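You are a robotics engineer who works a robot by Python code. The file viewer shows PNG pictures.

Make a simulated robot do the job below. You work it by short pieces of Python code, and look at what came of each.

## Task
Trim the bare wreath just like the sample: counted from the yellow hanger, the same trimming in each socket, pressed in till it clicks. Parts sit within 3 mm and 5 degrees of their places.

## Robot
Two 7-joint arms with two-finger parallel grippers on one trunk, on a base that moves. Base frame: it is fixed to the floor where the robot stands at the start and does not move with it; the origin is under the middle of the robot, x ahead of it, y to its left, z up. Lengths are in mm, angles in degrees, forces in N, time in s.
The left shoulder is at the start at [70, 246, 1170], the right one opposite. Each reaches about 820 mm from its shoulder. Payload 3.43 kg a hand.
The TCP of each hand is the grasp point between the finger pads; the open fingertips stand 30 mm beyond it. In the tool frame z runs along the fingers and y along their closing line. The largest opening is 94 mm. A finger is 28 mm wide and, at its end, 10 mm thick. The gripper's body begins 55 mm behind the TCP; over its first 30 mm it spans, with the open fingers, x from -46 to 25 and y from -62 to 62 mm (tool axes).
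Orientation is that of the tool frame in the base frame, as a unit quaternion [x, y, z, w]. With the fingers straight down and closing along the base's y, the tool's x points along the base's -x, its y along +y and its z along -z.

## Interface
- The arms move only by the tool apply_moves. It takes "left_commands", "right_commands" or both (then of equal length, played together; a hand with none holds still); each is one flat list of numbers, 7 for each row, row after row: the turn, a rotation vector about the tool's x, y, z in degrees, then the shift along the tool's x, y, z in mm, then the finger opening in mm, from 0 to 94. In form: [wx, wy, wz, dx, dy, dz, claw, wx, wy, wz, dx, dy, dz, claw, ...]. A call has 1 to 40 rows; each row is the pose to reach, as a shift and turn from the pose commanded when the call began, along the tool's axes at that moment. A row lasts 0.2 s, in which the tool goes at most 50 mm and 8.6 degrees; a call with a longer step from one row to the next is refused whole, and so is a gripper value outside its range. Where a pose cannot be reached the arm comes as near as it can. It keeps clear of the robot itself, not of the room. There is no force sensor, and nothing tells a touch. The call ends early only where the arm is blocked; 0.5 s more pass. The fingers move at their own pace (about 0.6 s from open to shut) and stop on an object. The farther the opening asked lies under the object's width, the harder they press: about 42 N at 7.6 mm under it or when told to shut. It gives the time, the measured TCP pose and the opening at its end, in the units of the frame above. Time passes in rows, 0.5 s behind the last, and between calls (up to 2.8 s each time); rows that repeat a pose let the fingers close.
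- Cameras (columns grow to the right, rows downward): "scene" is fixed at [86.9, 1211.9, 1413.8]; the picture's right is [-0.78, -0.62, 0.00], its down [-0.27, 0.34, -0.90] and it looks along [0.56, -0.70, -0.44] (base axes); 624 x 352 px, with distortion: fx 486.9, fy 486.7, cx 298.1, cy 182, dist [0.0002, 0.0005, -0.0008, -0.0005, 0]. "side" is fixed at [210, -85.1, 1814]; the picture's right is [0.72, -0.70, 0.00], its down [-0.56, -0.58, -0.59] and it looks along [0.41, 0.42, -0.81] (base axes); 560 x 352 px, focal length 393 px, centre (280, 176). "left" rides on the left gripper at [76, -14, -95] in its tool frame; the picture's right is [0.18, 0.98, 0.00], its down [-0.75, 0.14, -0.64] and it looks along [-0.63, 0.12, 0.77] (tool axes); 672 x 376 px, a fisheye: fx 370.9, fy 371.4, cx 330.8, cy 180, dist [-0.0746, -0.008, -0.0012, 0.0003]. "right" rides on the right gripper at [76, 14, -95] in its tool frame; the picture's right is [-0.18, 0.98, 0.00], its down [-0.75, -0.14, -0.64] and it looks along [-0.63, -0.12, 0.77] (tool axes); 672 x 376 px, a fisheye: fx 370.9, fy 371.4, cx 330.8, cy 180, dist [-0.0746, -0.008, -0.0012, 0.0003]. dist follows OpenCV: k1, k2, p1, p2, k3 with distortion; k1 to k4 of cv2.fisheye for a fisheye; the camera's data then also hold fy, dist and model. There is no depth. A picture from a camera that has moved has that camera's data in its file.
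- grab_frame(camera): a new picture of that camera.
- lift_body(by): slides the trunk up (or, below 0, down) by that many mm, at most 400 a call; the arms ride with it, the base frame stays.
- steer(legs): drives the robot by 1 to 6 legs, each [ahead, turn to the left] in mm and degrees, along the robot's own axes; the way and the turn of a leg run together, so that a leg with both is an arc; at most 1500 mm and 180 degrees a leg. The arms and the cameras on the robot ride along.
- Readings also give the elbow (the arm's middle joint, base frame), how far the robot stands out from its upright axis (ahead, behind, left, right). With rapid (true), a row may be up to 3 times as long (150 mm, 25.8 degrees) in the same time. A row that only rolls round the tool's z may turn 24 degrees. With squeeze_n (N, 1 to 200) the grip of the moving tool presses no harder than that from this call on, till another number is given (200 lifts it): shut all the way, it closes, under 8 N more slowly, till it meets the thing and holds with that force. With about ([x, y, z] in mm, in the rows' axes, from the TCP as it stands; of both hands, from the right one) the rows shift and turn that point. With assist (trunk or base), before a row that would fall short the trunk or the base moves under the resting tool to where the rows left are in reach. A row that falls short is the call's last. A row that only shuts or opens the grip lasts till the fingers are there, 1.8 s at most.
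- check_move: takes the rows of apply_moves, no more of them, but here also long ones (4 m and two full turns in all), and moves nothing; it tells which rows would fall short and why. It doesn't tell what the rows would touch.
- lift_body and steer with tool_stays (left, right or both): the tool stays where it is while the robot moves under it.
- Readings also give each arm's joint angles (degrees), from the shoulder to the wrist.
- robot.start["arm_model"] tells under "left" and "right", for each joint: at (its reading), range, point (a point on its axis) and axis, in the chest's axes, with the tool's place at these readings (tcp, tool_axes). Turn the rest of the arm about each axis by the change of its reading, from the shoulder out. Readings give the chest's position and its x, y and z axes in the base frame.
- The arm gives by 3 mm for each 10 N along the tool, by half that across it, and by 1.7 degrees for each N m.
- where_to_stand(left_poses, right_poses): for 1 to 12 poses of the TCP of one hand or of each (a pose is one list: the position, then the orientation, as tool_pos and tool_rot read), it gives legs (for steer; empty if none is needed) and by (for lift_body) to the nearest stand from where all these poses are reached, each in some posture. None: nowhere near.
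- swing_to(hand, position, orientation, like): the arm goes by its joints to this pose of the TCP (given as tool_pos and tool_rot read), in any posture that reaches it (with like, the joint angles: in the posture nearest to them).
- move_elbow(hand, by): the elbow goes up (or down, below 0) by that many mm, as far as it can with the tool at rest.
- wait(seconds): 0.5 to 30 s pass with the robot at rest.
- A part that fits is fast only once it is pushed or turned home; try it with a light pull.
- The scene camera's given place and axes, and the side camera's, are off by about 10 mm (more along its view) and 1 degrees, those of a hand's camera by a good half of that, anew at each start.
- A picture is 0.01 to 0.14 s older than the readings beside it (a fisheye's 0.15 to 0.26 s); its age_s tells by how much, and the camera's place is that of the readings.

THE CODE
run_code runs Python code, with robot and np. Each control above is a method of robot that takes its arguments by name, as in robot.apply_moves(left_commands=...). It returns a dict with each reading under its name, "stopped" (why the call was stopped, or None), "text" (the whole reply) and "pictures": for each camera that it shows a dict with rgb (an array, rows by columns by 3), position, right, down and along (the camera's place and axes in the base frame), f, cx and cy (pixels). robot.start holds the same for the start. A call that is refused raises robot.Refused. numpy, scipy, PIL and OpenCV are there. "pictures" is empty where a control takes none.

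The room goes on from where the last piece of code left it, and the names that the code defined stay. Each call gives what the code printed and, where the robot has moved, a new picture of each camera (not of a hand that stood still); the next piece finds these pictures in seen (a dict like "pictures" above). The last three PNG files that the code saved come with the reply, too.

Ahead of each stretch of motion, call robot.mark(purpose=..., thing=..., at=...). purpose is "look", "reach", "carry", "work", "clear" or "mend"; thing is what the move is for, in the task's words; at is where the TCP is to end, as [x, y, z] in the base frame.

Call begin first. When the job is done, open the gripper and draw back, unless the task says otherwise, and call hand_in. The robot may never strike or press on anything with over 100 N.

Request:
begin()

```text
The code runs in /workdir/runs/start0.
t: 0.0
left_tool_pos: [449.0, 378.2, 1103.7]
left_tool_rot: [0.001, 1.0, -0.001, 0.001]
left_finger_gap: 93.8
left_joint angles: [139.7, 74.1, 54.4, 107.0, 63.4, 122.2, 167.9]
left_elbow: [152.0, 519.9, 1236.5]
right_tool_pos: [291.4, -25.2, 1052.1]
right_tool_rot: [0.0, 1.0, 0.0, 0.0]
right_finger_gap: 94.1
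right_joint angles: [128.9, 26.2, 74.1, 129.7, 95.1, 84.7, -110.8]
right_elbow: [287.2, -347.1, 1333.6]
trunk travel left (down, up): [-750.0, 90.0]
robot x, y, heading: [0.5, -2.7, -0.2]
stands out: [497.0, 272.0, 589.0, 414.0]
chest position: [1.1, -0.3, 1169.7]
chest axes: [[1.0, 0.0, -0.0001], [0.0, 1.0, -0.0001], [0.0001, 0.0001, 1.0]]
at 0 s; pictures: scene, right, left, side
```

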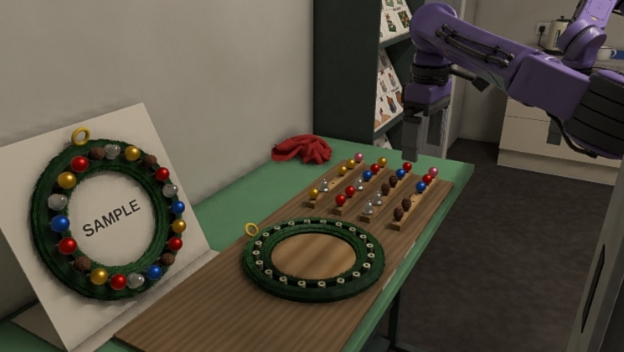

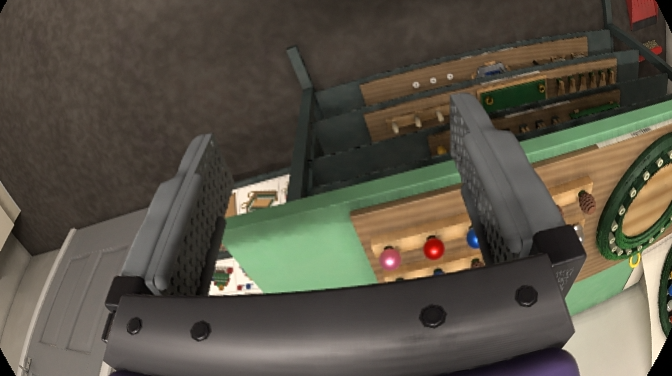

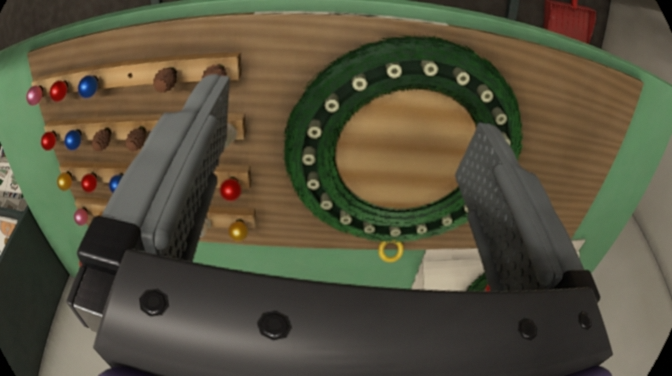

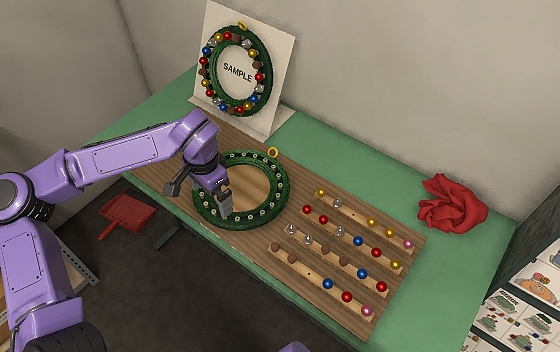

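```python
import cv2, os
from PIL import Image
print(robot.start.keys())
print(robot.start['text'])
print(robot.start['arm_model'])
P=robot.start['pictures']
for k,v in P.items():
    print(k,{a:(b if a!='rgb' else b.shape) for a,b in v.items()})
def save(name,img,box=None,s=1):
    if box: img=img[box[1]:box[3],box[0]:box[2]]
    img=cv2.resize(img,None,fx=s,fy=s,interpolation=cv2.INTER_CUBIC)
    Image.fromarray(img).save(name)
save('a.png',P['scene']['rgb'],(0,100,230,330),5)
save('b.png',P['scene']['rgb'],(220,130,480,320),5)
save('c.png',P['side']['rgb'],(170,130,440,350),5)
print(os.getcwd(),os.listdir('.'))
```

```text
dict_keys(['stopped', 'text', 't', 'left_tool_pos', 'left_tool_rot', 'left_finger_gap', 'left_joint angles', 'left_elbow', 'right_tool_pos', 'right_tool_rot', 'right_finger_gap', 'right_joint angles', 'right_elbow', 'trunk travel left (down, up)', 'robot x, y, heading', 'stands out', 'chest position', 'chest axes', 'pictures', 'arm_model'])
t: 0.0
left_tool_pos: [449.0, 378.2, 1103.7]
left_tool_rot: [0.001, 1.0, -0.001, 0.001]
left_finger_gap: 93.8
left_joint angles: [139.7, 74.1, 54.4, 107.0, 63.4, 122.2, 167.9]
left_elbow: [152.0, 519.9, 1236.5]
right_tool_pos: [291.4, -25.2, 1052.1]
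right_tool_rot: [0.0, 1.0, 0.0, 0.0]
right_finger_gap: 94.1
right_joint angles: [128.9, 26.2, 74.1, 129.7, 95.1, 84.7, -110.8]
right_elbow: [287.2, -347.1, 1333.6]
trunk travel left (down, up): [-750.0, 90.0]
robot x, y, heading: [0.5, -2.7, -0.2]
stands out: [497.0, 272.0, 589.0, 414.0]
chest position: [1.1, -0.3, 1169.7]
chest axes: [[1.0, 0.0, -0.0001], [0.0, 1.0, -0.0001], [0.0001, 0.0001, 1.0]]
{'left': {'at': [139.72, 74.06, 54.4, 107.04, 63.38, 122.16, 167.92], 'range': [[-66.0, 170.0], [-23.0, 147.0], [-147.0, 147.0], [2.0, 144.0], [-164.0, 164.0], [-164.0, 164.0], [-172.0, 172.0]], 'point': [[69.9, 176.9, 0.1], [69.9, 246.1, 0.1], [85.3, 329.6, 18.3], [149.4, 517.9, 67.4], [254.3, 490.2, 91.2], [449.0, 377.5, 125.1], [449.0, 377.5, 70.1]], 'axis': [[0.0, -1.0, -0.0001], [-0.763, -0.0001, 0.6464], [-0.1775, -0.9615, -0.2097], [0.2585, 0.16, -0.9527], [-0.8558, 0.4953, -0.1491], [-0.1815, 0.8467, 0.5002], [-0.0002, -0.0001, 1.0]], 'slides': [False, False, False, False, False, False, False], 'tcp': [449.0, 377.6, -64.9], 'tool_axes': [[-1.0, -0.0002, -0.0002], [-0.0002, 1.0, 0.0001], [0.0002, 0.0001, -1.0]]}, 'right': {'at': [128.9, 26.17, 74.13, 129.74, 95.07, 84.71, -110.83], 'range': [[-66.0, 170.0], [-23.0, 147.0], [-147.0, 147.0], [2.0, 144.0], [-164.0, 164.0], [-164.0, 164.0], [-172.0, 172.0]], 'point': [[69.9, -177.2, 0.1], [69.9, -246.5, 0.0], [130.5, -284.8, 49.0], [287.0, -348.6, 164.8], [305.9, -241.0, 144.6], [292.2, -25.9, 72.0], [292.2, -25.9, 17.0]], 'axis': [[0.0, -1.0, -0.0001], [0.6281, 0.0001, -0.7782], [0.6984, -0.4411, 0.5636], [-0.5103, 0.2453, 0.8243], [-0.0605, 0.9458, -0.319], [-0.8093, 0.3084, -0.4999], [-0.0002, 0.0003, -1.0]], 'slides': [False, False, False, False, False, False, False], 'tcp': [292.1, -25.9, -118.0], 'tool_axes': [[-1.0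, 0.0004, 0.0002], [0.0004, 1.0, 0.0003], [-0.0002, 0.0003, -1.0]]}}
scene {'position': array([  86.9, 1211.9, 1413.8]), 'right': array([-0.7827, -0.6224,  0.    ]), 'down': array([-0.2716,  0.3416, -0.8998]), 'along': array([ 0.56  , -0.7042, -0.4364]), 'f': 486.9, 'cx': 298.1, 'cy': 182.0, 'fy': 486.7, 'dist': array([ 0.0002,  0.0005, -0.0008, -0.0005,  0.    ]), 'model': 'radial', 'age_s': 0.087, 'rgb': (352, 624, 3)}
right {'position': array([ 215.1,  -11.6, 1145.6]), 'right': array([ 1.863e-01,  9.825e-01, -3.000e-04]), 'down': array([ 0.7534, -0.1426,  0.6419]), 'along': array([ 0.6307, -0.1197, -0.7667]), 'f': 370.9, 'cx': 330.8, 'cy': 180.0, 'fy': 371.4, 'dist': array([-0.0746, -0.008 , -0.0012,  0.0003]), 'model': 'fisheye', 'age_s': 0.228, 'rgb': (376, 672, 3)}
left {'position': array([ 373.8,  363.3, 1198.3]), 'right': array([-1.855e-01,  9.827e-01, -9.000e-04]), 'down': array([0.7533, 0.1428, 0.642 ]), 'along': array([ 0.631 ,  0.1184, -0.7667]), 'f': 370.9, 'cx': 330.8, 'cy': 180.0, 'fy': 371.4, 'dist': array([-0.0746, -0.008 , -0.0012,  0.0003]), 'model': 'fisheye', 'age_s': 0.212, 'rgb': (376, 672, 3)}
side {'position': array([ 210. ,  -85.1, 1814. ]), 'right': array([ 0.717 , -0.6971,  0.    ]), 'down': array([-0.5623, -0.5784, -0.591 ]), 'along': array([ 0.412 ,  0.4237, -0.8067]), 'f': 393.1, 'cx': 280.0, 'cy': 176.0, 'age_s': 0.07, 'rgb': (352, 560, 3)}
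/workdir/runs/start0 ['now.json', '.link', '.new', 'a.png', '.mark', 'c.png', '.shown', 'printed.txt', 'pics', 'b.png']
at 0 s; pictures: a.png, b.png, c.png
```

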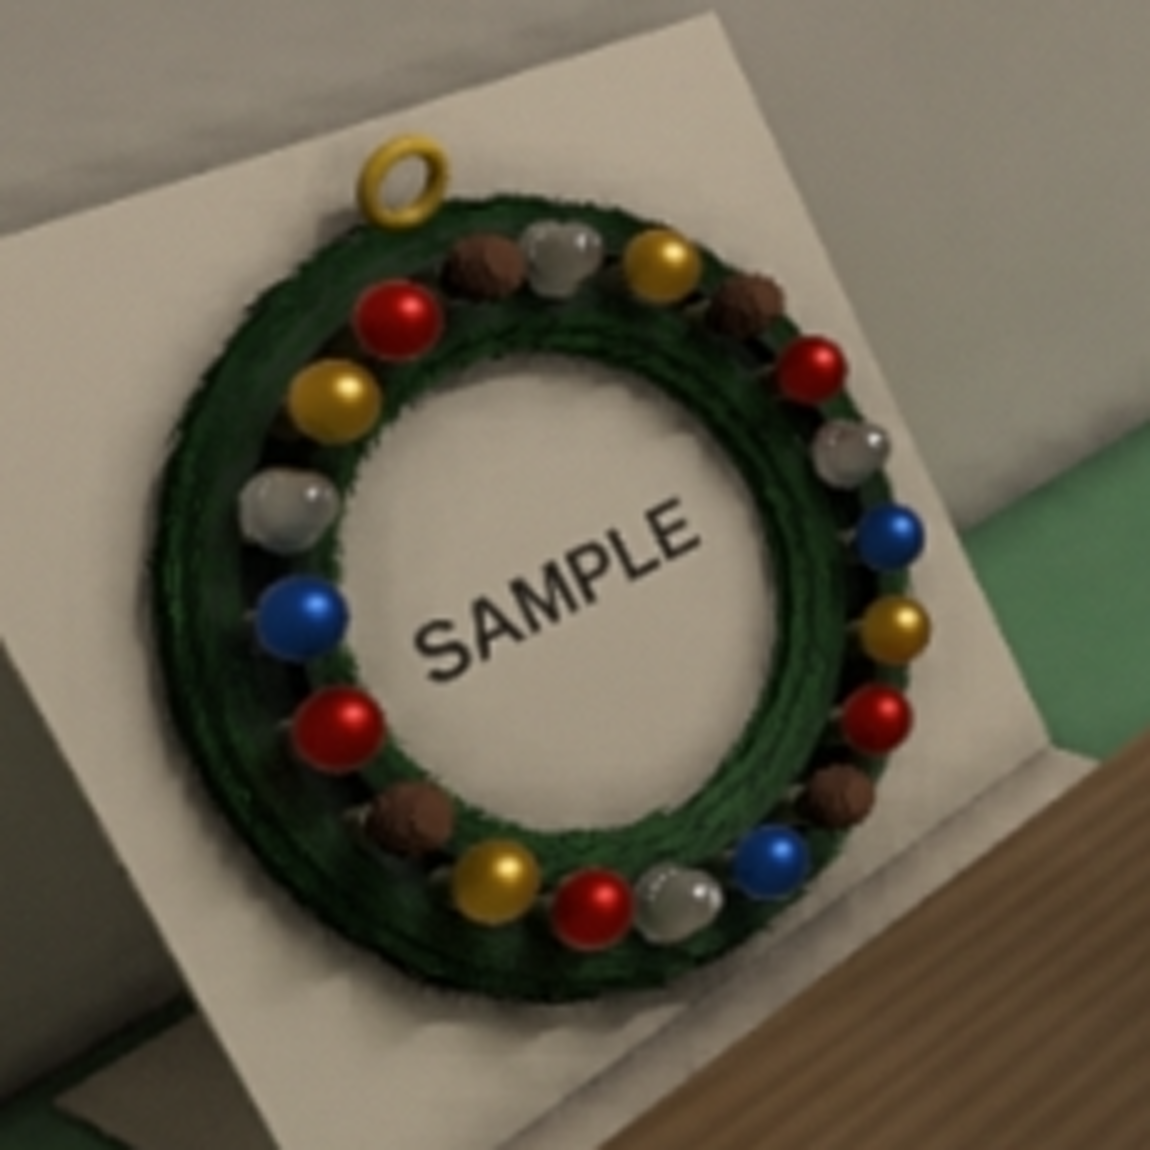

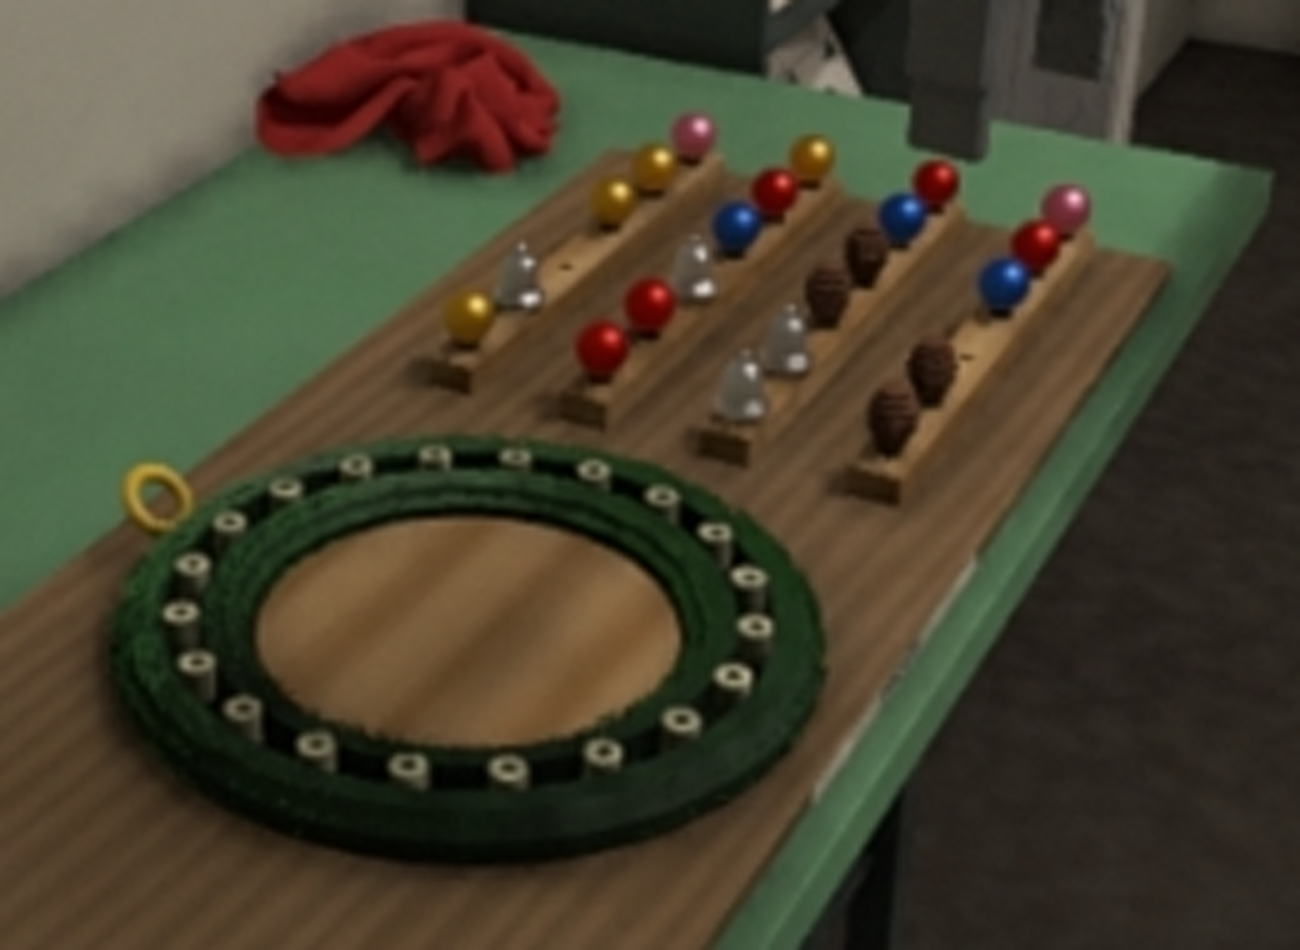

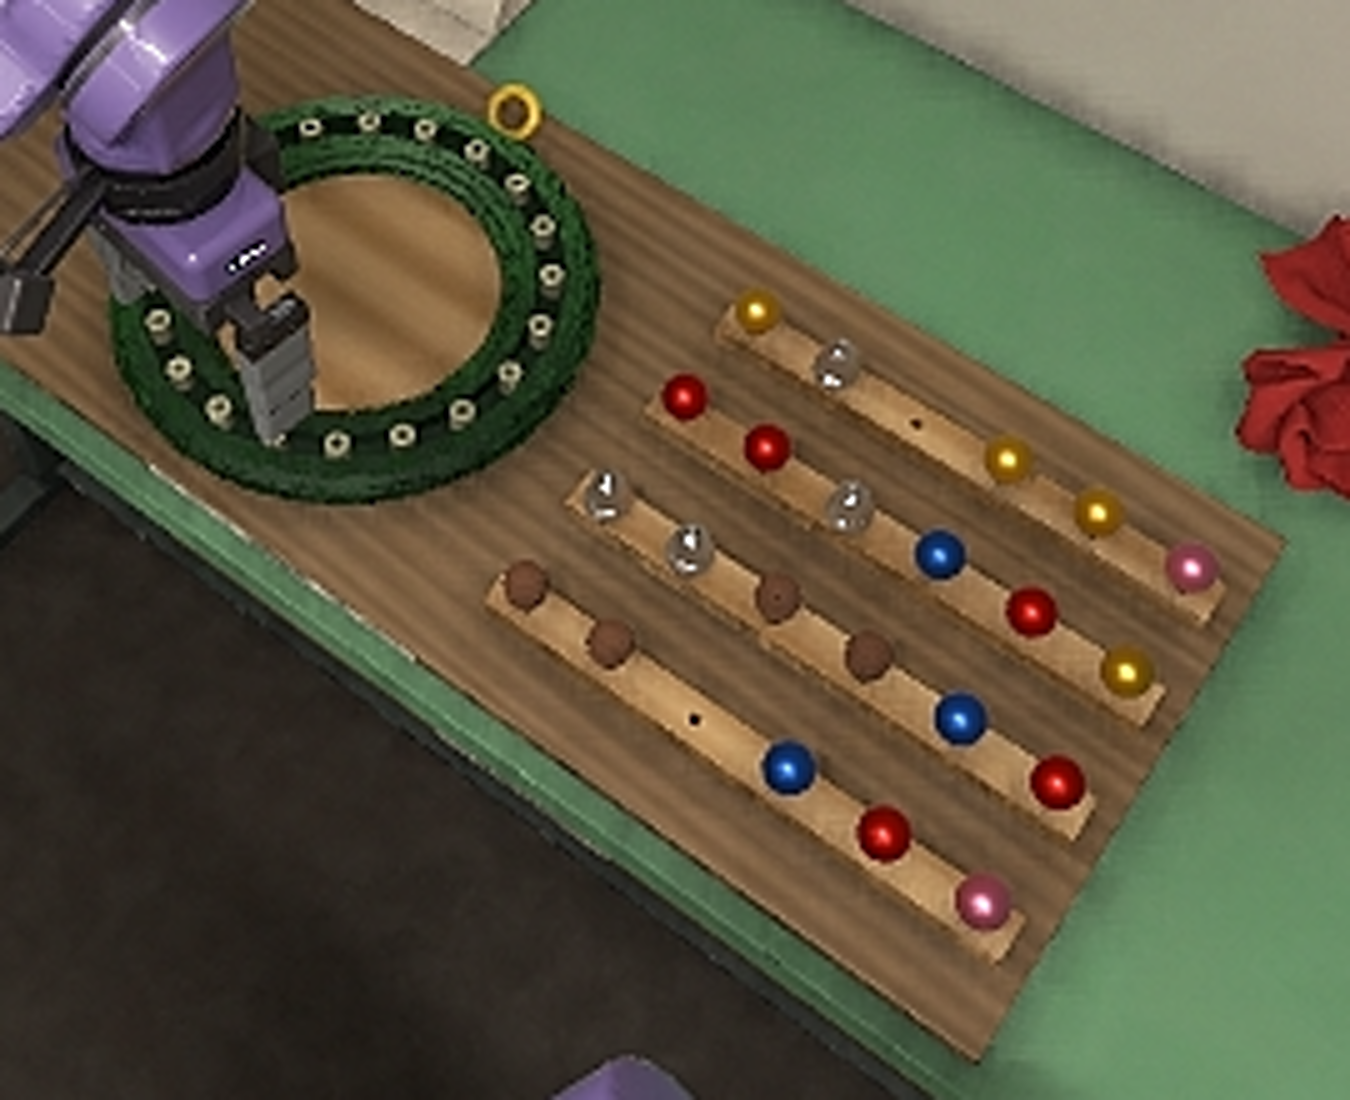

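```python
def grab(cam,n=1):
    ims=[]
    for i in range(n):
        r=robot.grab_frame(camera=cam); p=r['pictures'][cam]; ims.append(p['rgb'].astype(float))
    p=dict(p); p['rgb']=np.clip(np.mean(ims,0)+.5,0,255).astype(np.uint8); p['ims']=ims
    return p
S0={c:grab(c,6) for c in ['scene','side','left','right']}
for c in S0: print(c, np.std(S0[c]['ims'][0]-S0[c]['ims'][1]), S0[c]['position'], S0[c]['along'])
save('a.png',S0['side']['rgb'],(180,0,310,140),8)
save('b.png',S0['left']['rgb'],(260,20,550,290),4)
save('c.png',S0['left']['rgb'],(0,20,290,290),4)
```

```text
scene 1.0815807450918782 [  86.9 1211.9 1413.8] [ 0.56   -0.7042 -0.4364]
side 1.1485480434988813 [ 210.   -85.1 1814. ] [ 0.412   0.4237 -0.8067]
left 1.832421958654658 [ 373.8  363.3 1198.3] [ 0.631   0.1184 -0.7667]
right 1.6285092856995564 [ 215.1  -11.6 1145.6] [ 0.6307 -0.1197 -0.7667]
at 0 s; pictures: a.png, b.png, c.png
```

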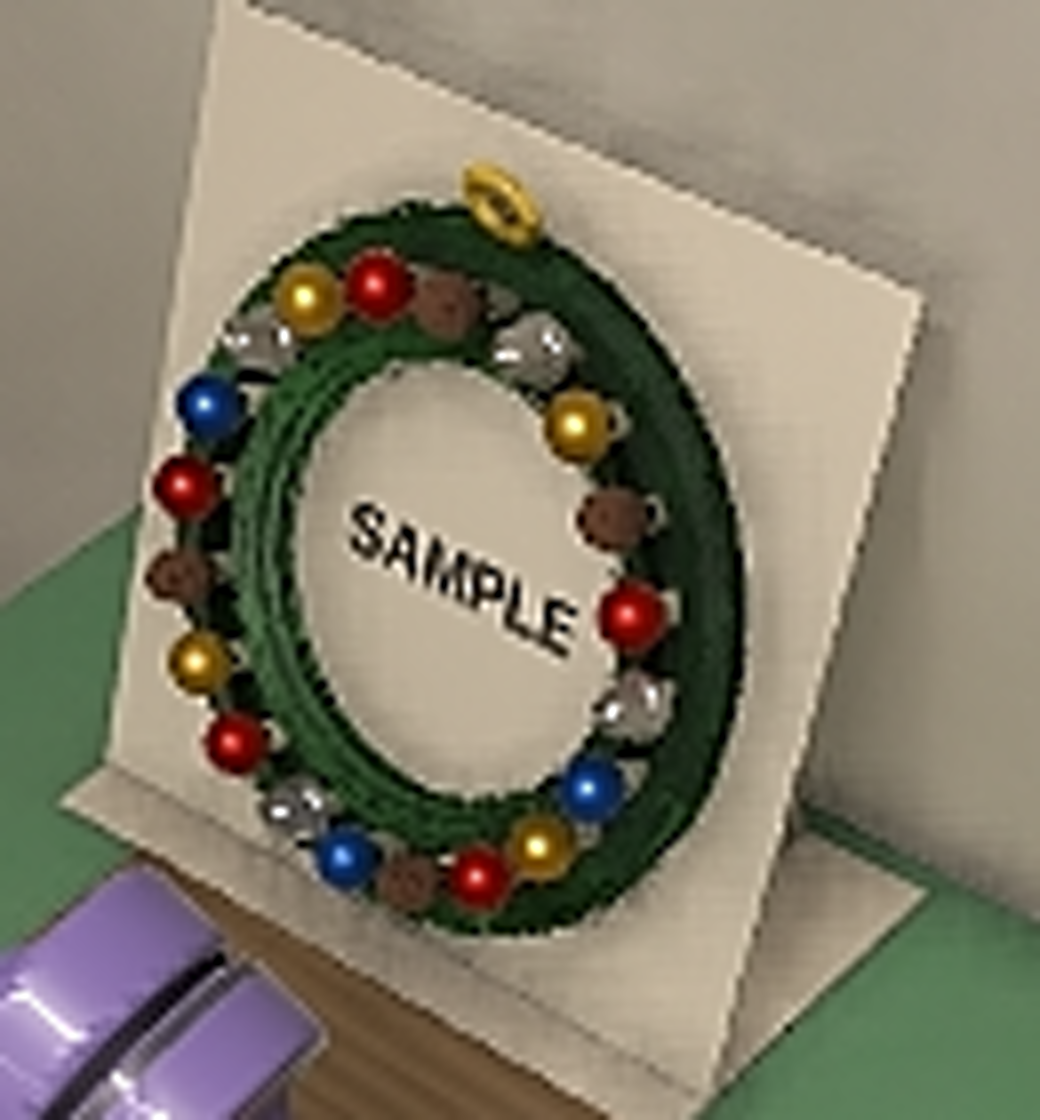

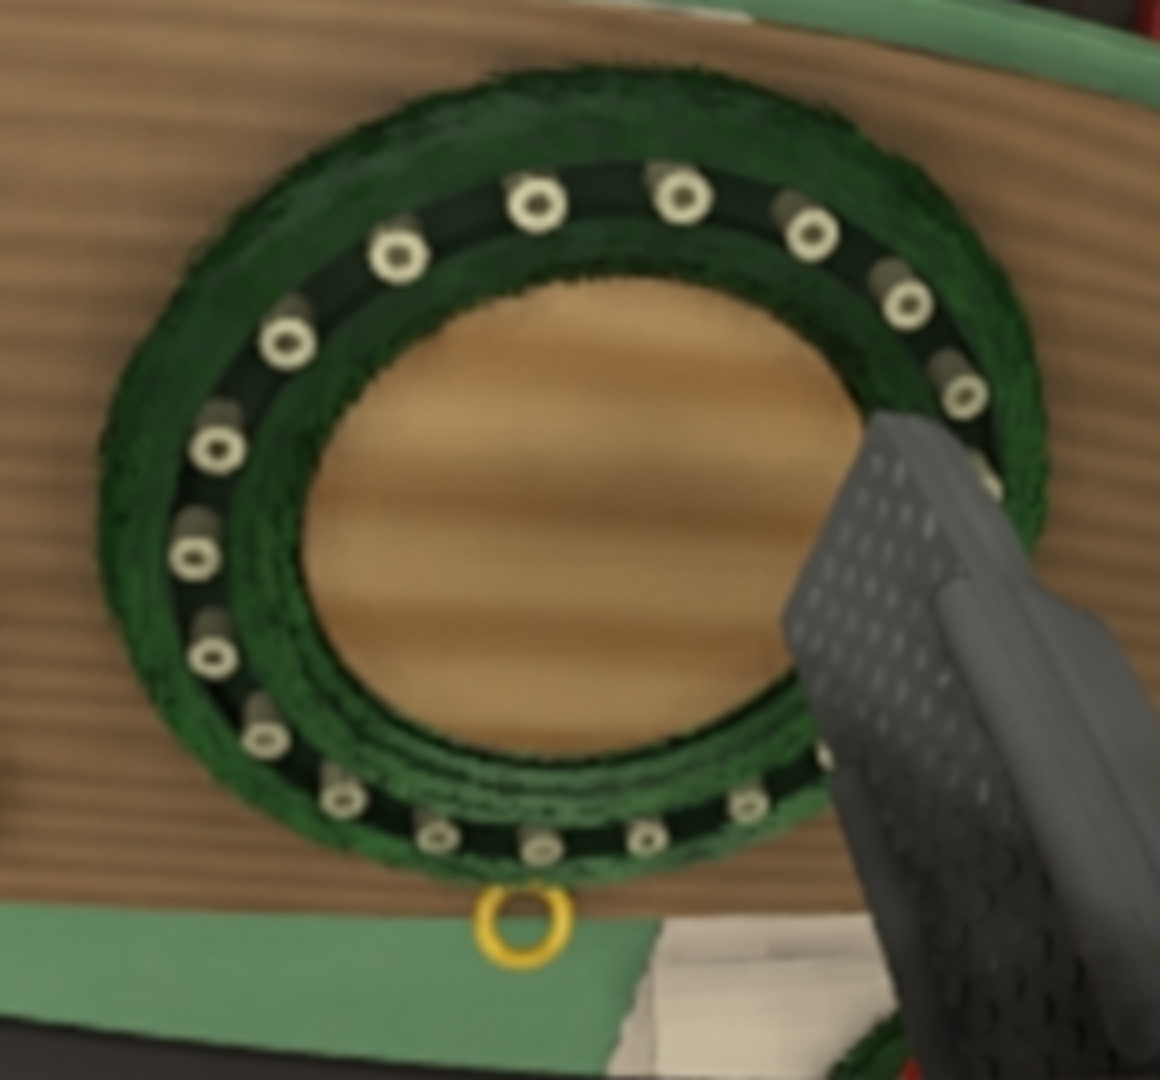

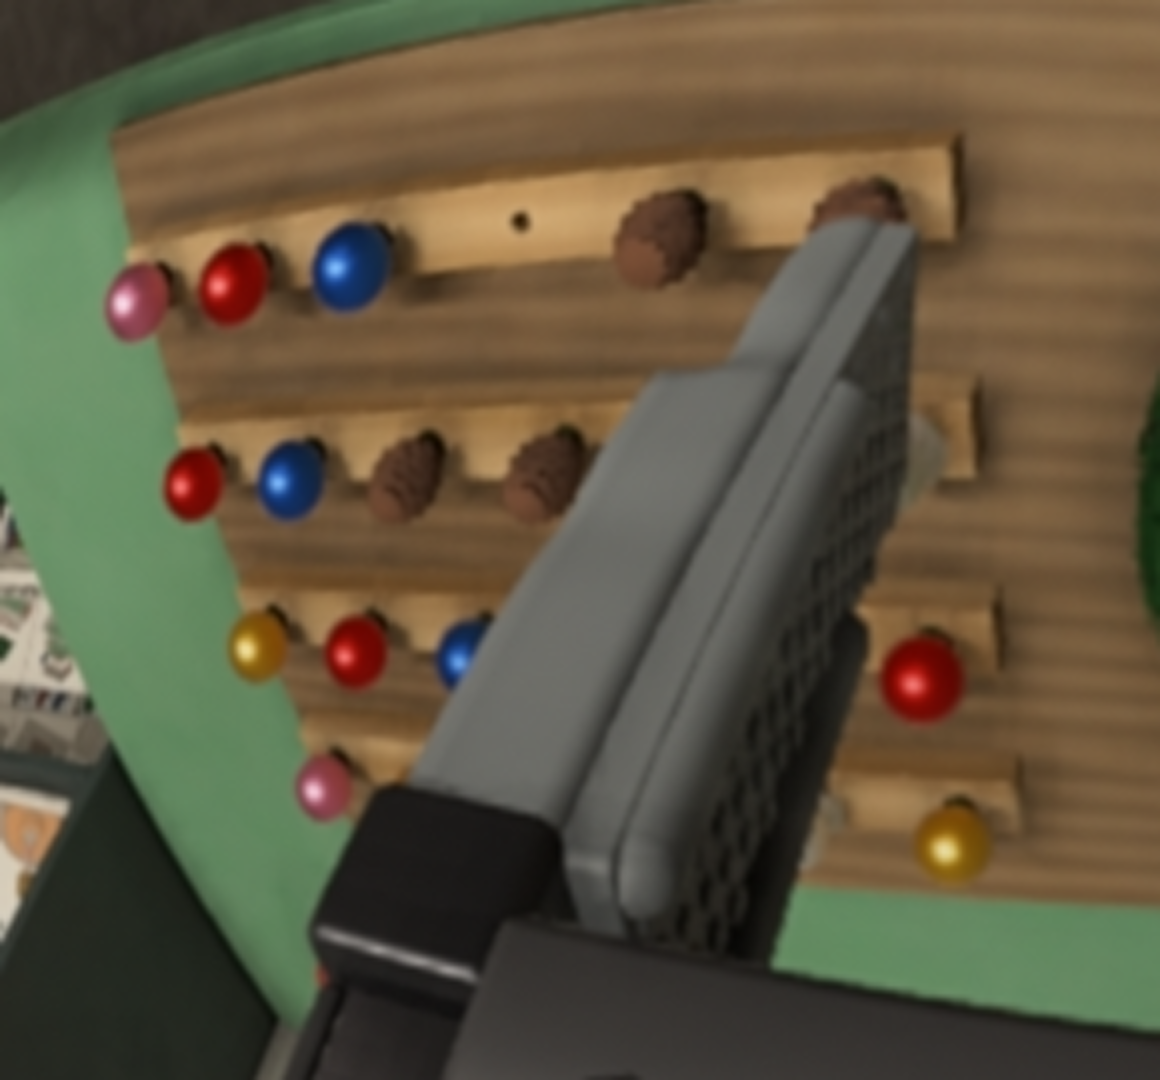

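```python
from scipy.spatial.transform import Rotation as Rot
from scipy.optimize import least_squares
def camR(p):
    M=np.array([p['right'],p['down'],p['along']]).T
    U,_,Vt=np.linalg.svd(M); return U@Vt
def intr(p): return dict(f=p['f'],fy=p.get('fy',p['f']),cx=p['cx'],cy=p['cy'],dist=p.get('dist',None),model=p.get('model','pin'))
def proj_c(K,Xc):
    Xc=np.atleast_2d(Xc); 
    if K['model']=='fisheye':
        r=np.hypot(Xc[:,0],Xc[:,1]); th=np.arctan2(r,Xc[:,2]); k=K['dist']
        td=th*(1+k[0]*th**2+k[1]*th**4+k[2]*th**6+k[3]*th**8)
        s=td/np.maximum(r,1e-9); x=Xc[:,0]*s; y=Xc[:,1]*s
    else:
        x=Xc[:,0]/Xc[:,2]; y=Xc[:,1]/Xc[:,2]
        if K['model']=='radial':
            k1,k2,p1,p2,k3=K['dist']; r2=x*x+y*y; d=1+k1*r2+k2*r2**2+k3*r2**3
            x,y=x*d+2*p1*x*y+p2*(r2+2*x*x), y*d+p1*(r2+2*y*y)+2*p2*x*y
    return np.stack([K['f']*x+K['cx'],K['fy']*y+K['cy']],1)
def ray_c(K,uv):
    uv=np.atleast_2d(np.array(uv,float)); x=(uv[:,0]-K['cx'])/K['f']; y=(uv[:,1]-K['cy'])/K['fy']
    if K['model']=='fisheye':
        td=np.hypot(x,y); th=td.copy(); k=K['dist']
        for i in range(30): th=td/(1+k[0]*th**2+k[1]*th**4+k[2]*th**6+k[3]*th**8)
        s=np.sin(th)/np.maximum(td,1e-9); d=np.stack([x*s,y*s,np.cos(th)],1)
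    else:
        d=np.stack([x,y,np.ones_like(x)],1); d/=np.linalg.norm(d,axis=1)[:,None]
    return d
class Cam:
    def __init__(s,K,C,R): s.K=K; s.C=np.array(C,float); s.R=R
    def proj(s,X): return proj_c(s.K,(np.atleast_2d(X)-s.C)@s.R)
    def ray(s,uv): return ray_c(s.K,uv)@s.R.T
    def onz(s,uv,z):
        d=s.ray(uv); t=(z-s.C[2])/d[:,2]; return s.C+d*t[:,None]
    def mod(s,p): return Cam(s.K,s.C+s.R@p[:3],s.R@Rot.from_rotvec(np.radians(p[3:6])).as_matrix())
def mk(p): return Cam(intr(p),p['position'],camR(p))
def tri(obs):
    A=np.zeros((3,3)); b=np.zeros(3)
    for c,uv in obs:
        d=c.ray(uv)[0]; M=np.eye(3)-np.outer(d,d); A+=M; b+=M@c.C
    X=np.linalg.solve(A,b); return X,[np.round(c.proj(X)[0]-uv,1) for c,uv in obs]
C0={c:mk(S0[c]) for c in S0}
def un(pts,box,s): return (np.array(pts,float)+.5)/s-.5+np.array(box[:2])
# sockets: index 0 at hanger, clockwise seen from above
sc=un([(229,523),(286,489),(356,466),(434,457),(515,457),(594,470),(662,497),(715,533),(749,578),(755,626),(734,677),(682,720),(604,752),(508,768),(408,766),(316,745),(243,709),(197,662),(181,612),(193,566)],(220,130),5)
sd={0:(476,150),1:(517,183),2:(542,226),3:(550,275),4:(539,325),5:(509,372),6:(461,411),7:(402,435),8:(336,443),10:(218,407),11:(178,369),12:(158,320),17:(310,127),18:(369,121),19:(425,129)}
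sd={k:un([v],(170,130),5)[0] for k,v in sd.items()}
lf={0:(541,849),1:(437,836),2:(343,799),3:(265,738),4:(213,657),5:(194,557),6:(218,449),7:(287,342),8:(398,256),9:(537,204),10:(683,197),11:(812,234),12:(908,304),13:(964,396),18:(748,804),19:(647,839)}
lf={k:un([v],(260,20),4)[0] for k,v in lf.items()}
for k in range(20):
    o=[(C0['scene'],sc[k])]
    if k in sd:o.append((C0['side'],sd[k]))
    if k in lf:o.append((C0['left'],lf[k]))
    if len(o)>1: print(k,*[np.round(a,1) for a in tri(o)])
print('hanger',tri([(C0['scene'],un([(157,497)],(220,130),5)[0]),(C0['side'],un([(514,111)],(170,130),5)[0]),(C0['left'],un([(523,921)],(260,20),4)[0])]))
```

```text
0 [732.4 521.6 832.6] [[ -0.7  -2.8]
 [  0.2  -3.7]
 [ -2.  -11.6]]
1 [732.3 482.9 832.5] [[ -0.9  -2.8]
 [  0.2  -3.5]
 [ -1.8 -11.6]]
2 [720.2 446.7 832.3] [[ -1.   -2.7]
 [  0.4  -3.4]
 [ -1.5 -11.8]]
3 [698.1 416.  831.1] [[ -1.2  -2.7]
 [  0.6  -3.2]
 [ -1.1 -12. ]]
4 [667.3 393.6 831.2] [[ -1.3  -2.4]
 [  0.7  -3.1]
 [ -1.3 -12. ]]
5 [630.9 381.6 830.9] [[ -1.6  -2. ]
 [  0.6  -2.9]
 [ -1.6 -11.7]]
6 [592.9 382.2 829.7] [[ -1.7  -1.6]
 [  0.7  -2.9]
 [ -2.1 -11.7]]
7 [556.7 394.7 829. ] [[ -1.8  -1.1]
 [  0.4  -2.8]
 [ -3.1 -10.7]]
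8 [525.4 418.  829. ] [[ -2.   -0.8]
 [  0.1  -2.9]
 [ -4.2 -10.6]]
9 [503.1 454.9 836. ] [[-3.  -2. ]
 [-0.1 -6.7]]
10 [490.7 487.  830.1] [[ -2.   -0.6]
 [ -0.6  -3.3]
 [ -6.5 -10.4]]
11 [490.6 525.3 831.2] [[ -1.7  -0.8]
 [ -0.8  -3.8]
 [ -7.1 -11. ]]
12 [503.  561.6 832.2] [[ -1.6  -1.1]
 [ -1.   -3.9]
 [ -7.  -10.9]]
13 [526.  599.1 840.2] [[-3.3 -2.9]
 [ 0.2 -6.7]]
17 [666.4 608.3 823. ] [[ 1.5  1.1]
 [ 0.5 -1.1]]
18 [698.5 589.1 833.3] [[ -0.5  -2.5]
 [ -0.2  -3.9]
 [ -3.2 -11.1]]
19 [720.6 558.2 832.9] [[ -0.7  -2.9]
 [ -0.   -3.9]
 [ -2.5 -11.7]]
hanger (array([771.1468357 , 526.95675574, 834.43036138]), [array([-0.5, -2.8]), array([ 0.1, -3.6]), array([ -1.7, -10.8])])
at 0 s; pictures: none, as the robot has not moved
```

```python
for sh in (-1,0,1):
  for sh2 in (-1,0,1):
    e=[];Z=[]
    for k in range(20):
        if (k+sh2)%20 in sd and k in lf:
            X,r=tri([(C0['scene'],sc[(k+sh)%20]),(C0['side'],sd[(k+sh2)%20]),(C0['left'],lf[k])]); e.append(np.ravel(r)); Z.append(X[2])
    print(sh,sh2,np.round(np.mean(e,0),1),np.round(np.std(e,0),1),np.round([np.mean(Z),np.std(Z)],1))
# balls
bs={'scene':(un([(469,316),(602,348),(1003,283),(1036,244),(1066,207),(936,182),(902,217),(812,157),(774,189),(693,134)],(220,130),5)),
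    'side':un([(757,311),(684,396),(789,767),(884,833),(984,902),(1057,782),(960,718),(1126,671),(1031,612),(1191,568)],(170,130),5),
    'left':un([(953,845),(922,679),(351,267),(234,284),(137,301),(193,484),(291,480),(258,647),(356,652),(324,787)],(0,20),4)}
for i in range(10):
    print(*[np.round(a,1).tolist() for a in tri([(C0[c],bs[c][i]) for c in bs])], np.round(tri([(C0[c],bs[c][i]) for c in ['scene','side']])[0]))
save('a.png',S0['right']['rgb'],(340,120,672,320),4)
```

```text
-1 -1 [-0.2 -1.6  0.1 -2.7 -2.8 -7.6] [ 2.1  3.3  4.2  3.  13.4 10.7] [829.7   7.4]
-1 0 [ 1.1 -0.7  1.2 -4.5 -1.7 -9.7] [4.2 3.6 2.  1.3 4.3 5. ] [826.9  15.3]
-1 1 [  3.4  -0.1   2.6  -7.1   0.1 -12.6] [6.5 3.7 4.6 4.8 8.1 3.6] [825.5  24.3]
0 -1 [-2.  -2.5 -0.9 -1.7 -3.9 -8.7] [ 3.5  2.1  3.9  4.6 11.4  5.4] [832.6  11.3]
0 0 [ -1.3  -1.9   0.1  -3.4  -3.2 -11.3] [0.5 0.8 0.5 0.4 2.1 0.5] [831.3   1.4]
0 1 [  0.6  -1.6   1.3  -5.8  -1.7 -14.8] [2.6 0.8 3.8 3.8 8.9 5.1] [831.5   9.6]
1 -1 [-3.6 -3.7 -1.8 -0.7 -4.4 -9.8] [8.1 5.7 3.9 6.6 9.1 1.4] [833.8  27.4]
1 0 [ -3.4  -3.4  -1.   -2.2  -4.2 -12.9] [4.8 3.9 1.3 2.1 1.4 5.5] [833.7  17.4]
1 1 [ -2.1  -3.4   0.1  -4.4  -3.1 -17. ] [ 1.6  2.3  4.   2.7 10.8  9.8] [835.3   7.7]
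[761.8, 303.0, 843.2] [[-0.9, -3.3], [0.9, -2.8], [0.6, -11.5]] [759. 302. 834.]
[687.1, 291.5, 842.5] [[-1.2, -2.8], [1.0, -2.4], [0.7, -11.5]] [683. 291. 835.]
[560.7, 96.0, 842.5] [[-1.0, -2.7], [1.6, -0.5], [4.1, -7.9]] [557.  99. 837.]
[568.2, 39.7, 843.7] [[-0.9, -3.0], [1.5, -0.3], [4.2, -7.5]] [565.  42. 837.]
[576.0, -16.7, 844.7] [[-0.7, -3.2], [1.4, -0.1], [4.3, -6.9]] [574. -15. 837.]
[651.2, -4.0, 845.3] [[-0.7, -3.6], [1.4, -0.7], [4.0, -8.1]] [649.  -2. 836.]
[643.8, 52.1, 844.2] [[-0.8, -3.4], [1.5, -0.8], [3.9, -8.6]] [641.  54. 836.]
[726.4, 8.4, 845.8] [[-0.7, -3.7], [1.2, -1.2], [3.3, -8.6]] [725.   9. 836.]
[719.0, 64.4, 845.2] [[-0.5, -3.4], [1.4, -1.5], [3.1, -8.9]] [717.  65. 836.]
[801.6, 20.1, 845.5] [[-0.4, -3.8], [1.1, -1.5], [2.9, -8.6]] [801.  20. 834.]
at 0 s; pictures: a.png
```

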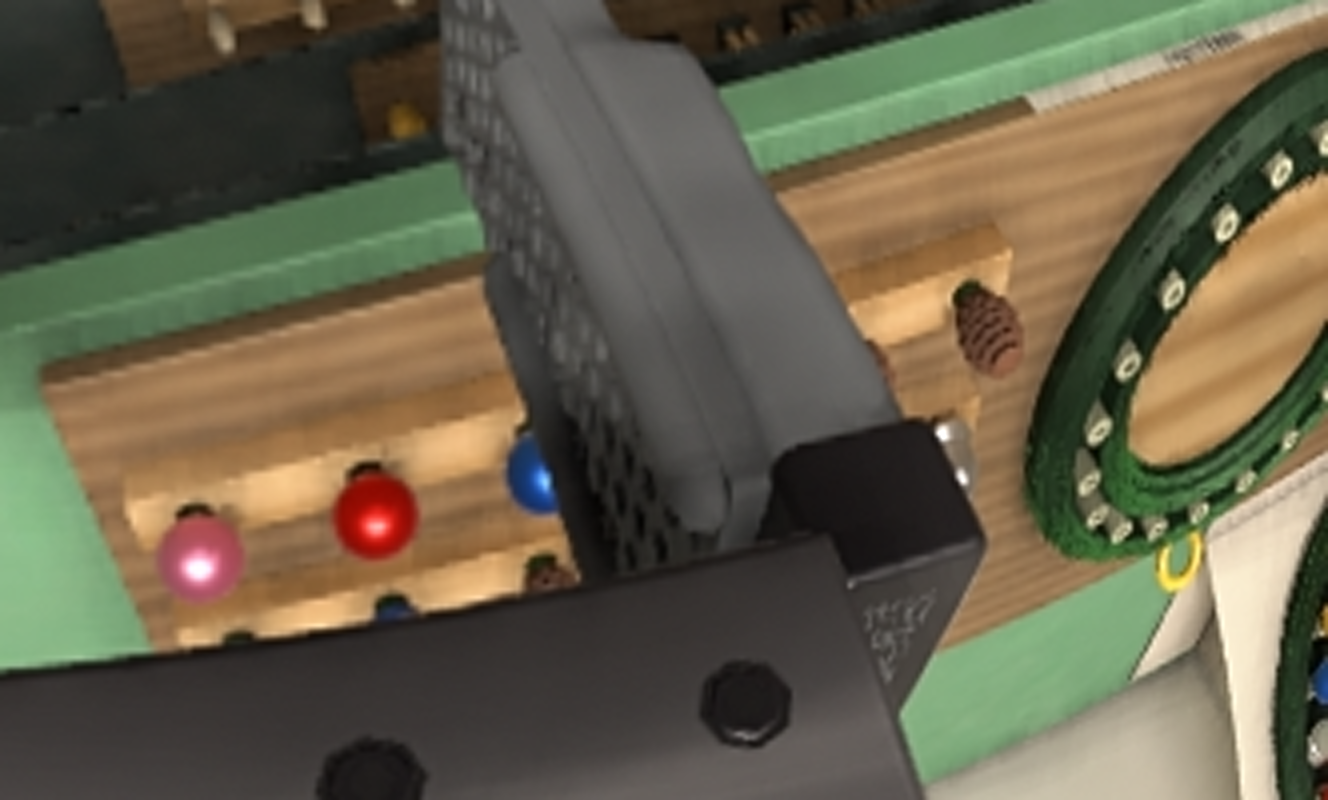

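```python
from scipy import ndimage as ndi
def ball_center(img,uv,rpx,dbg=False):
    # edge-based centre of a coloured ball: ellipse through strongest colour edges
    im=ndi.gaussian_filter(img.astype(float),(0.5,0.5,0))
    uv=np.array(uv,float)
    ch=im/ (im.sum(2,keepdims=True)+30)
    for it in range(3):
        A=np.linspace(0,2*np.pi,48,endpoint=False); rr=np.linspace(0.55*rpx,1.45*rpx,40); pts=[]
        for a in A:
            xs=uv[0]+rr*np.cos(a); ys=uv[1]+rr*np.sin(a)
            v=np.stack([ndi.map_coordinates(im[...,c],[ys,xs],order=1) for c in range(3)],1)
            g=np.linalg.norm(np.gradient(v,axis=0),axis=1); g=ndi.gaussian_filter1d(g,2); j=np.argmax(g); pts.append((xs[j],ys[j]))
        pts=np.array(pts)
        def res(p):
            d=pts-p[:2]; a=np.arctan2(d[:,1],d[:,0]); return np.hypot(*d.T)-(p[2]+p[3]*np.cos(2*a)+p[4]*np.sin(2*a))
        f=least_squares(res,[*uv,rpx,0,0],loss='cauchy',f_scale=0.3); uv=f.x[:2]
    return uv,f.x[2]
# rack index (row 0 nearest robot; col 0 nearest wreath)
rack={(0,0):'cone',(0,1):'cone',(0,3):'blue',(0,4):'red',(0,5):'pink',(1,0):'bell',(1,1):'bell',(1,2):'cone',(1,3):'cone',(1,4):'blue',(1,5):'red',(2,0):'red',(2,1):'red',(2,2):'bell',(2,3):'blue',(2,4):'red',(2,5):'gold',(3,0):'gold',(3,1):'bell',(3,3):'gold',(3,4):'gold',(3,5):'pink'}
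bid=[(3,0),(2,0),(0,3),(0,4),(0,5),(1,5),(1,4),(2,5),(2,4),(3,5)]
ballobs={c:{bid[i]:bs[c][i] for i in range(10)} for c in bs}
ballobs['scene'].update({(2,1):un([(650,304)],(220,130),5)[0],(2,3):un([(737,226)],(220,130),5)[0],(3,3):un([(614,201)],(220,130),5)[0],(3,4):un([(654,168)],(220,130),5)[0]})
ballobs['side'].update({(2,1):un([(766,448)],(170,130),5)[0],(2,3):un([(939,554)],(170,130),5)[0],(3,3):un([(1008,460)],(170,130),5)[0],(3,4):un([(1097,512)],(170,130),5)[0]})
ballobs['right']={(0,5):un([(201,555)],(340,120),4)[0],(0,4):un([(376,514)],(340,120),4)[0]}
holeobs={'scene':{(0,2):un([(966,357)],(220,130),5)[0],(3,2):un([(566,267)],(220,130),5)[0]},'side':{(0,2):un([(694,719)],(170,130),5)[0],(3,2):un([(916,423)],(170,130),5)[0]},'left':{(0,2):un([(520,220)],(0,20),4)[0]}}
sockobs={'scene':dict(enumerate(sc)),'side':sd,'left':lf}
rs={12:(1281,169),11:(1226,223),10:(1173,291),9:(1128,362),8:(1099,430),7:(1089,483)}
cams=['scene','side','left','right']
def sockpos(w,k):
    a=np.radians(w[4]-18*np.array(k,float)); return np.stack([w[0]+w[3]*np.cos(a),w[1]+w[3]*np.sin(a),w[2]+0*a],-1)
def rackpos(r,ij,z):
    a=np.radians(r[2]); ex=np.array([np.cos(a),np.sin(a)]); ey=np.array([np.sin(a),-np.cos(a)])
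    p=r[:2]+ex*ij[0]*r[3]+ey*ij[1]*r[4]; return np.array([*p,z])
def resid(x,withr=None):
    w=x[:5]; r=x[5:12]; out=[]
    for i,c in enumerate(cams):
        p=x[12+6*i:18+6*i]; cm=C0[c].mod(p); s=1 if i<2 else .55
        out+= [p[:3]/(10*s),p[3:]/(1*s)]
        for k,uv in sockobs.get(c,{}).items(): out.append((cm.proj(sockpos(w,k))[0]-uv)/.3)
        for k,uv in ballobs.get(c,{}).items(): out.append((cm.proj(rackpos(r,k,r[5]))[0]-uv)/.3)
        for k,uv in holeobs.get(c,{}).items(): out.append((cm.proj(rackpos(r,k,r[6]))[0]-uv)/.3)
    return np.concatenate(out)
x0=np.r_[610,503,830,122,9, 535,265,9,76,57,838,815,np.zeros(24)]
f=least_squares(resid,x0,loss='soft_l1'); np.set_printoptions(suppress=True,precision=2,linewidth=160)
print(f.x[:5],f.x[5:12]); print(f.x[12:].reshape(4,6)); print(np.std(f.fun)*.3)
cm=C0['right'].mod(f.x[30:36]); print(cm.proj(sockpos(f.x[:5],range(4,14)))); print({k:un([v],(340,120),4)[0] for k,v in rs.items()})
print(np.sqrt(np.diag(np.linalg.inv(f.jac.T@f.jac)))[:12])
xb=f.x.copy()
```

```text
[616.08 505.95 853.   121.1    8.22] [539.31 275.78   8.25  75.6   56.44 863.78 845.37]
[[  0.39  -4.04   6.32   0.98  -0.32   0.56]
 [ -0.58  -8.67 -10.71   0.82   0.08   0.52]
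 [ -1.11  -0.47   6.22  -0.25   0.21  -0.1 ]
 [  1.23  -3.42  -3.06   0.12   0.09  -0.36]]
0.13674608285096088
[[610.85 240.08]
 [613.53 227.26]
 [620.93 211.03]
 [632.19 193.19]
 [645.61 176.28]
 [659.14 162.92]
 [671.04 154.97]
 [680.25 153.05]
 [686.3  156.74]
 [689.08 164.94]]
{12: array([659.88, 161.88]), 11: array([646.12, 175.38]), 10: array([632.88, 192.38]), 9: array([621.62, 210.12]), 8: array([614.38, 227.12]), 7: array([611.88, 240.38])}
[5.55 4.88 6.42 1.23 0.35 5.2  4.17 0.35 0.78 0.57 6.37 6.51]
at 0 s; pictures: none, as the robot has not moved
```

```python
sockobs['right']={k-3:un([v],(340,120),4)[0] for k,v in rs.items()}
f=least_squares(resid,xb,loss='soft_l1'); xb=f.x.copy()
print(f.x[:5],f.x[5:12]); print(f.x[12:].reshape(4,6)); print(np.std(f.fun)*.3)
print(np.sqrt(np.diag(np.linalg.inv(f.jac.T@f.jac)))[:12])
C1={c:C0[c].mod(xb[12+6*i:18+6*i]) for i,c in enumerate(cams)}
h=tri([(C1['scene'],un([(157,497)],(220,130),5)[0]),(C1['side'],un([(514,111)],(170,130),5)[0]),(C1['left'],un([(523,921)],(260,20),4)[0])]); print('hanger',h,np.degrees(np.arctan2(*(h[0][:2]-xb[:2])[::-1])))
names='cone bell gold cone red bell blue gold red cone blue bell red gold cone red blue bell gold red'.split()
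a=un([(486,266),(560,257),(662,266),(748,304),(812,370),(851,453),(891,537),(896,629),(877,719),(839,796),(771,862),(677,903),(592,909),(496,881),(411,818),(339,729),(302,618),(288,510),(334,401),(398,320)],(0,100),5)
b=un([(446,304),(533,351),(579,427),(612,518),(632,616),(635,705),(592,789),(540,847),(479,879),(408,880),(346,857),(295,809),(237,743),(200,662),(180,576),(186,486),(210,406),(261,340),(308,299),(379,286)],(180,0),8)
SX=np.array([tri([(C1['scene'],a[i]),(C1['side'],b[i])])[0] for i in range(20)])
H=tri([(C1['scene'],un([(404,181)],(0,100),5)[0]),(C1['side'],un([(502,204)],(180,0),8)[0])]); print(H)
c0=SX.mean(0); n=np.linalg.svd(SX-c0)[2][2]; n*=np.sign(-n[0]); u=H[0]-c0; u-=n*(u@n); u/=np.linalg.norm(u); v=np.cross(u,n)
print(c0,n)
for i in range(20): d=SX[i]-c0; print(i,names[i],round(np.degrees(np.arctan2(d@v,d@u))%360,1),round(np.hypot(d@v,d@u),1),round(d@n,1))
# table edge, board
for nm,uv in [('board corner',(980,1060)),('board corner far',(1283,541)),('edge',(0,385)),('edge',(500,752)),('edge',(940,1065))]:
    print(nm,C1['side'].onz(un([uv],(170,130),5),830))
print(tri([(C1['side'],un([(980,1060)],(170,130),5)[0]),(C1['scene'],un([(1172,263)],(220,130),5)[0]),(C1['left'],un([(113,131)],(0,20),4)[0])]))
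Image.fromarray(cv2.resize(S0['right']['rgb'],None,fx=2,fy=2,interpolation=cv2.INTER_CUBIC)).save('a.png')
Image.fromarray(cv2.resize(S0['side']['rgb'],None,fx=2,fy=2,interpolation=cv2.INTER_CUBIC)).save('b.png')
Image.fromarray(cv2.resize(S0['scene']['rgb'],None,fx=2,fy=2,interpolation=cv2.INTER_CUBIC)).save('c.png')
```

```text
[615.25 505.84 851.5  121.38   8.21] [538.28 275.19   8.24  75.75  56.54 862.36 843.91]
[[  0.97  -2.76   4.28   0.98  -0.31   0.56]
 [ -0.98  -7.1  -12.27   0.83   0.08   0.52]
 [ -1.32  -2.05   5.88  -0.25   0.22  -0.1 ]
 [  1.86  -0.91  -2.52   0.63  -0.1   -0.3 ]]
0.14191370181084242
[5.45 4.69 5.88 1.14 0.33 5.03 4.07 0.33 0.72 0.53 5.82 5.95]
hanger (array([774.33, 528.62, 852.95]), [array([0.1, 0.2]), array([-0. ,  0.1]), array([-0.1,  0.5])]) 8.14649329478093
(array([ 915.53,  803.87, 1124.79]), [array([0. , 0.1]), array([ 0. , -0.2])])
[832.87 792.53 986.71] [-0.9  -0.13  0.42]
0 cone 359.9 121.6 5.4
1 bell 17.8 121.3 -6.3
2 gold 36.0 121.3 0.9
3 cone 53.7 121.5 4.0
4 red 71.9 121.4 0.5
5 bell 89.8 121.6 -7.4
6 blue 107.7 121.7 0.5
7 gold 125.8 121.1 1.4
8 red 143.9 121.4 1.1
9 cone 161.7 120.3 4.1
10 blue 179.8 121.3 0.8
11 bell 197.7 122.0 -6.1
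12 red 215.7 121.5 -0.4
13 gold 233.8 121.3 0.8
14 cone 251.7 121.1 2.9
15 red 269.7 121.5 0.5
16 blue 287.9 121.2 0.5
17 bell 305.4 122.1 -6.2
18 gold 323.6 121.7 1.6
19 red 341.9 121.4 1.3
board corner [[529.54 -48.08 830.  ]]
board corner far [[874.67   4.39 830.  ]]
edge [[418.25 605.62 830.  ]]
edge [[472.42 227.06 830.  ]]
edge [[514.04 -35.95 830.  ]]
(array([530.33, -47.69, 824.93]), [array([-0.3,  0.2]), array([-0.2,  0.2]), array([-0.5,  0.7])])
at 0 s; pictures: a.png, b.png, c.png
```

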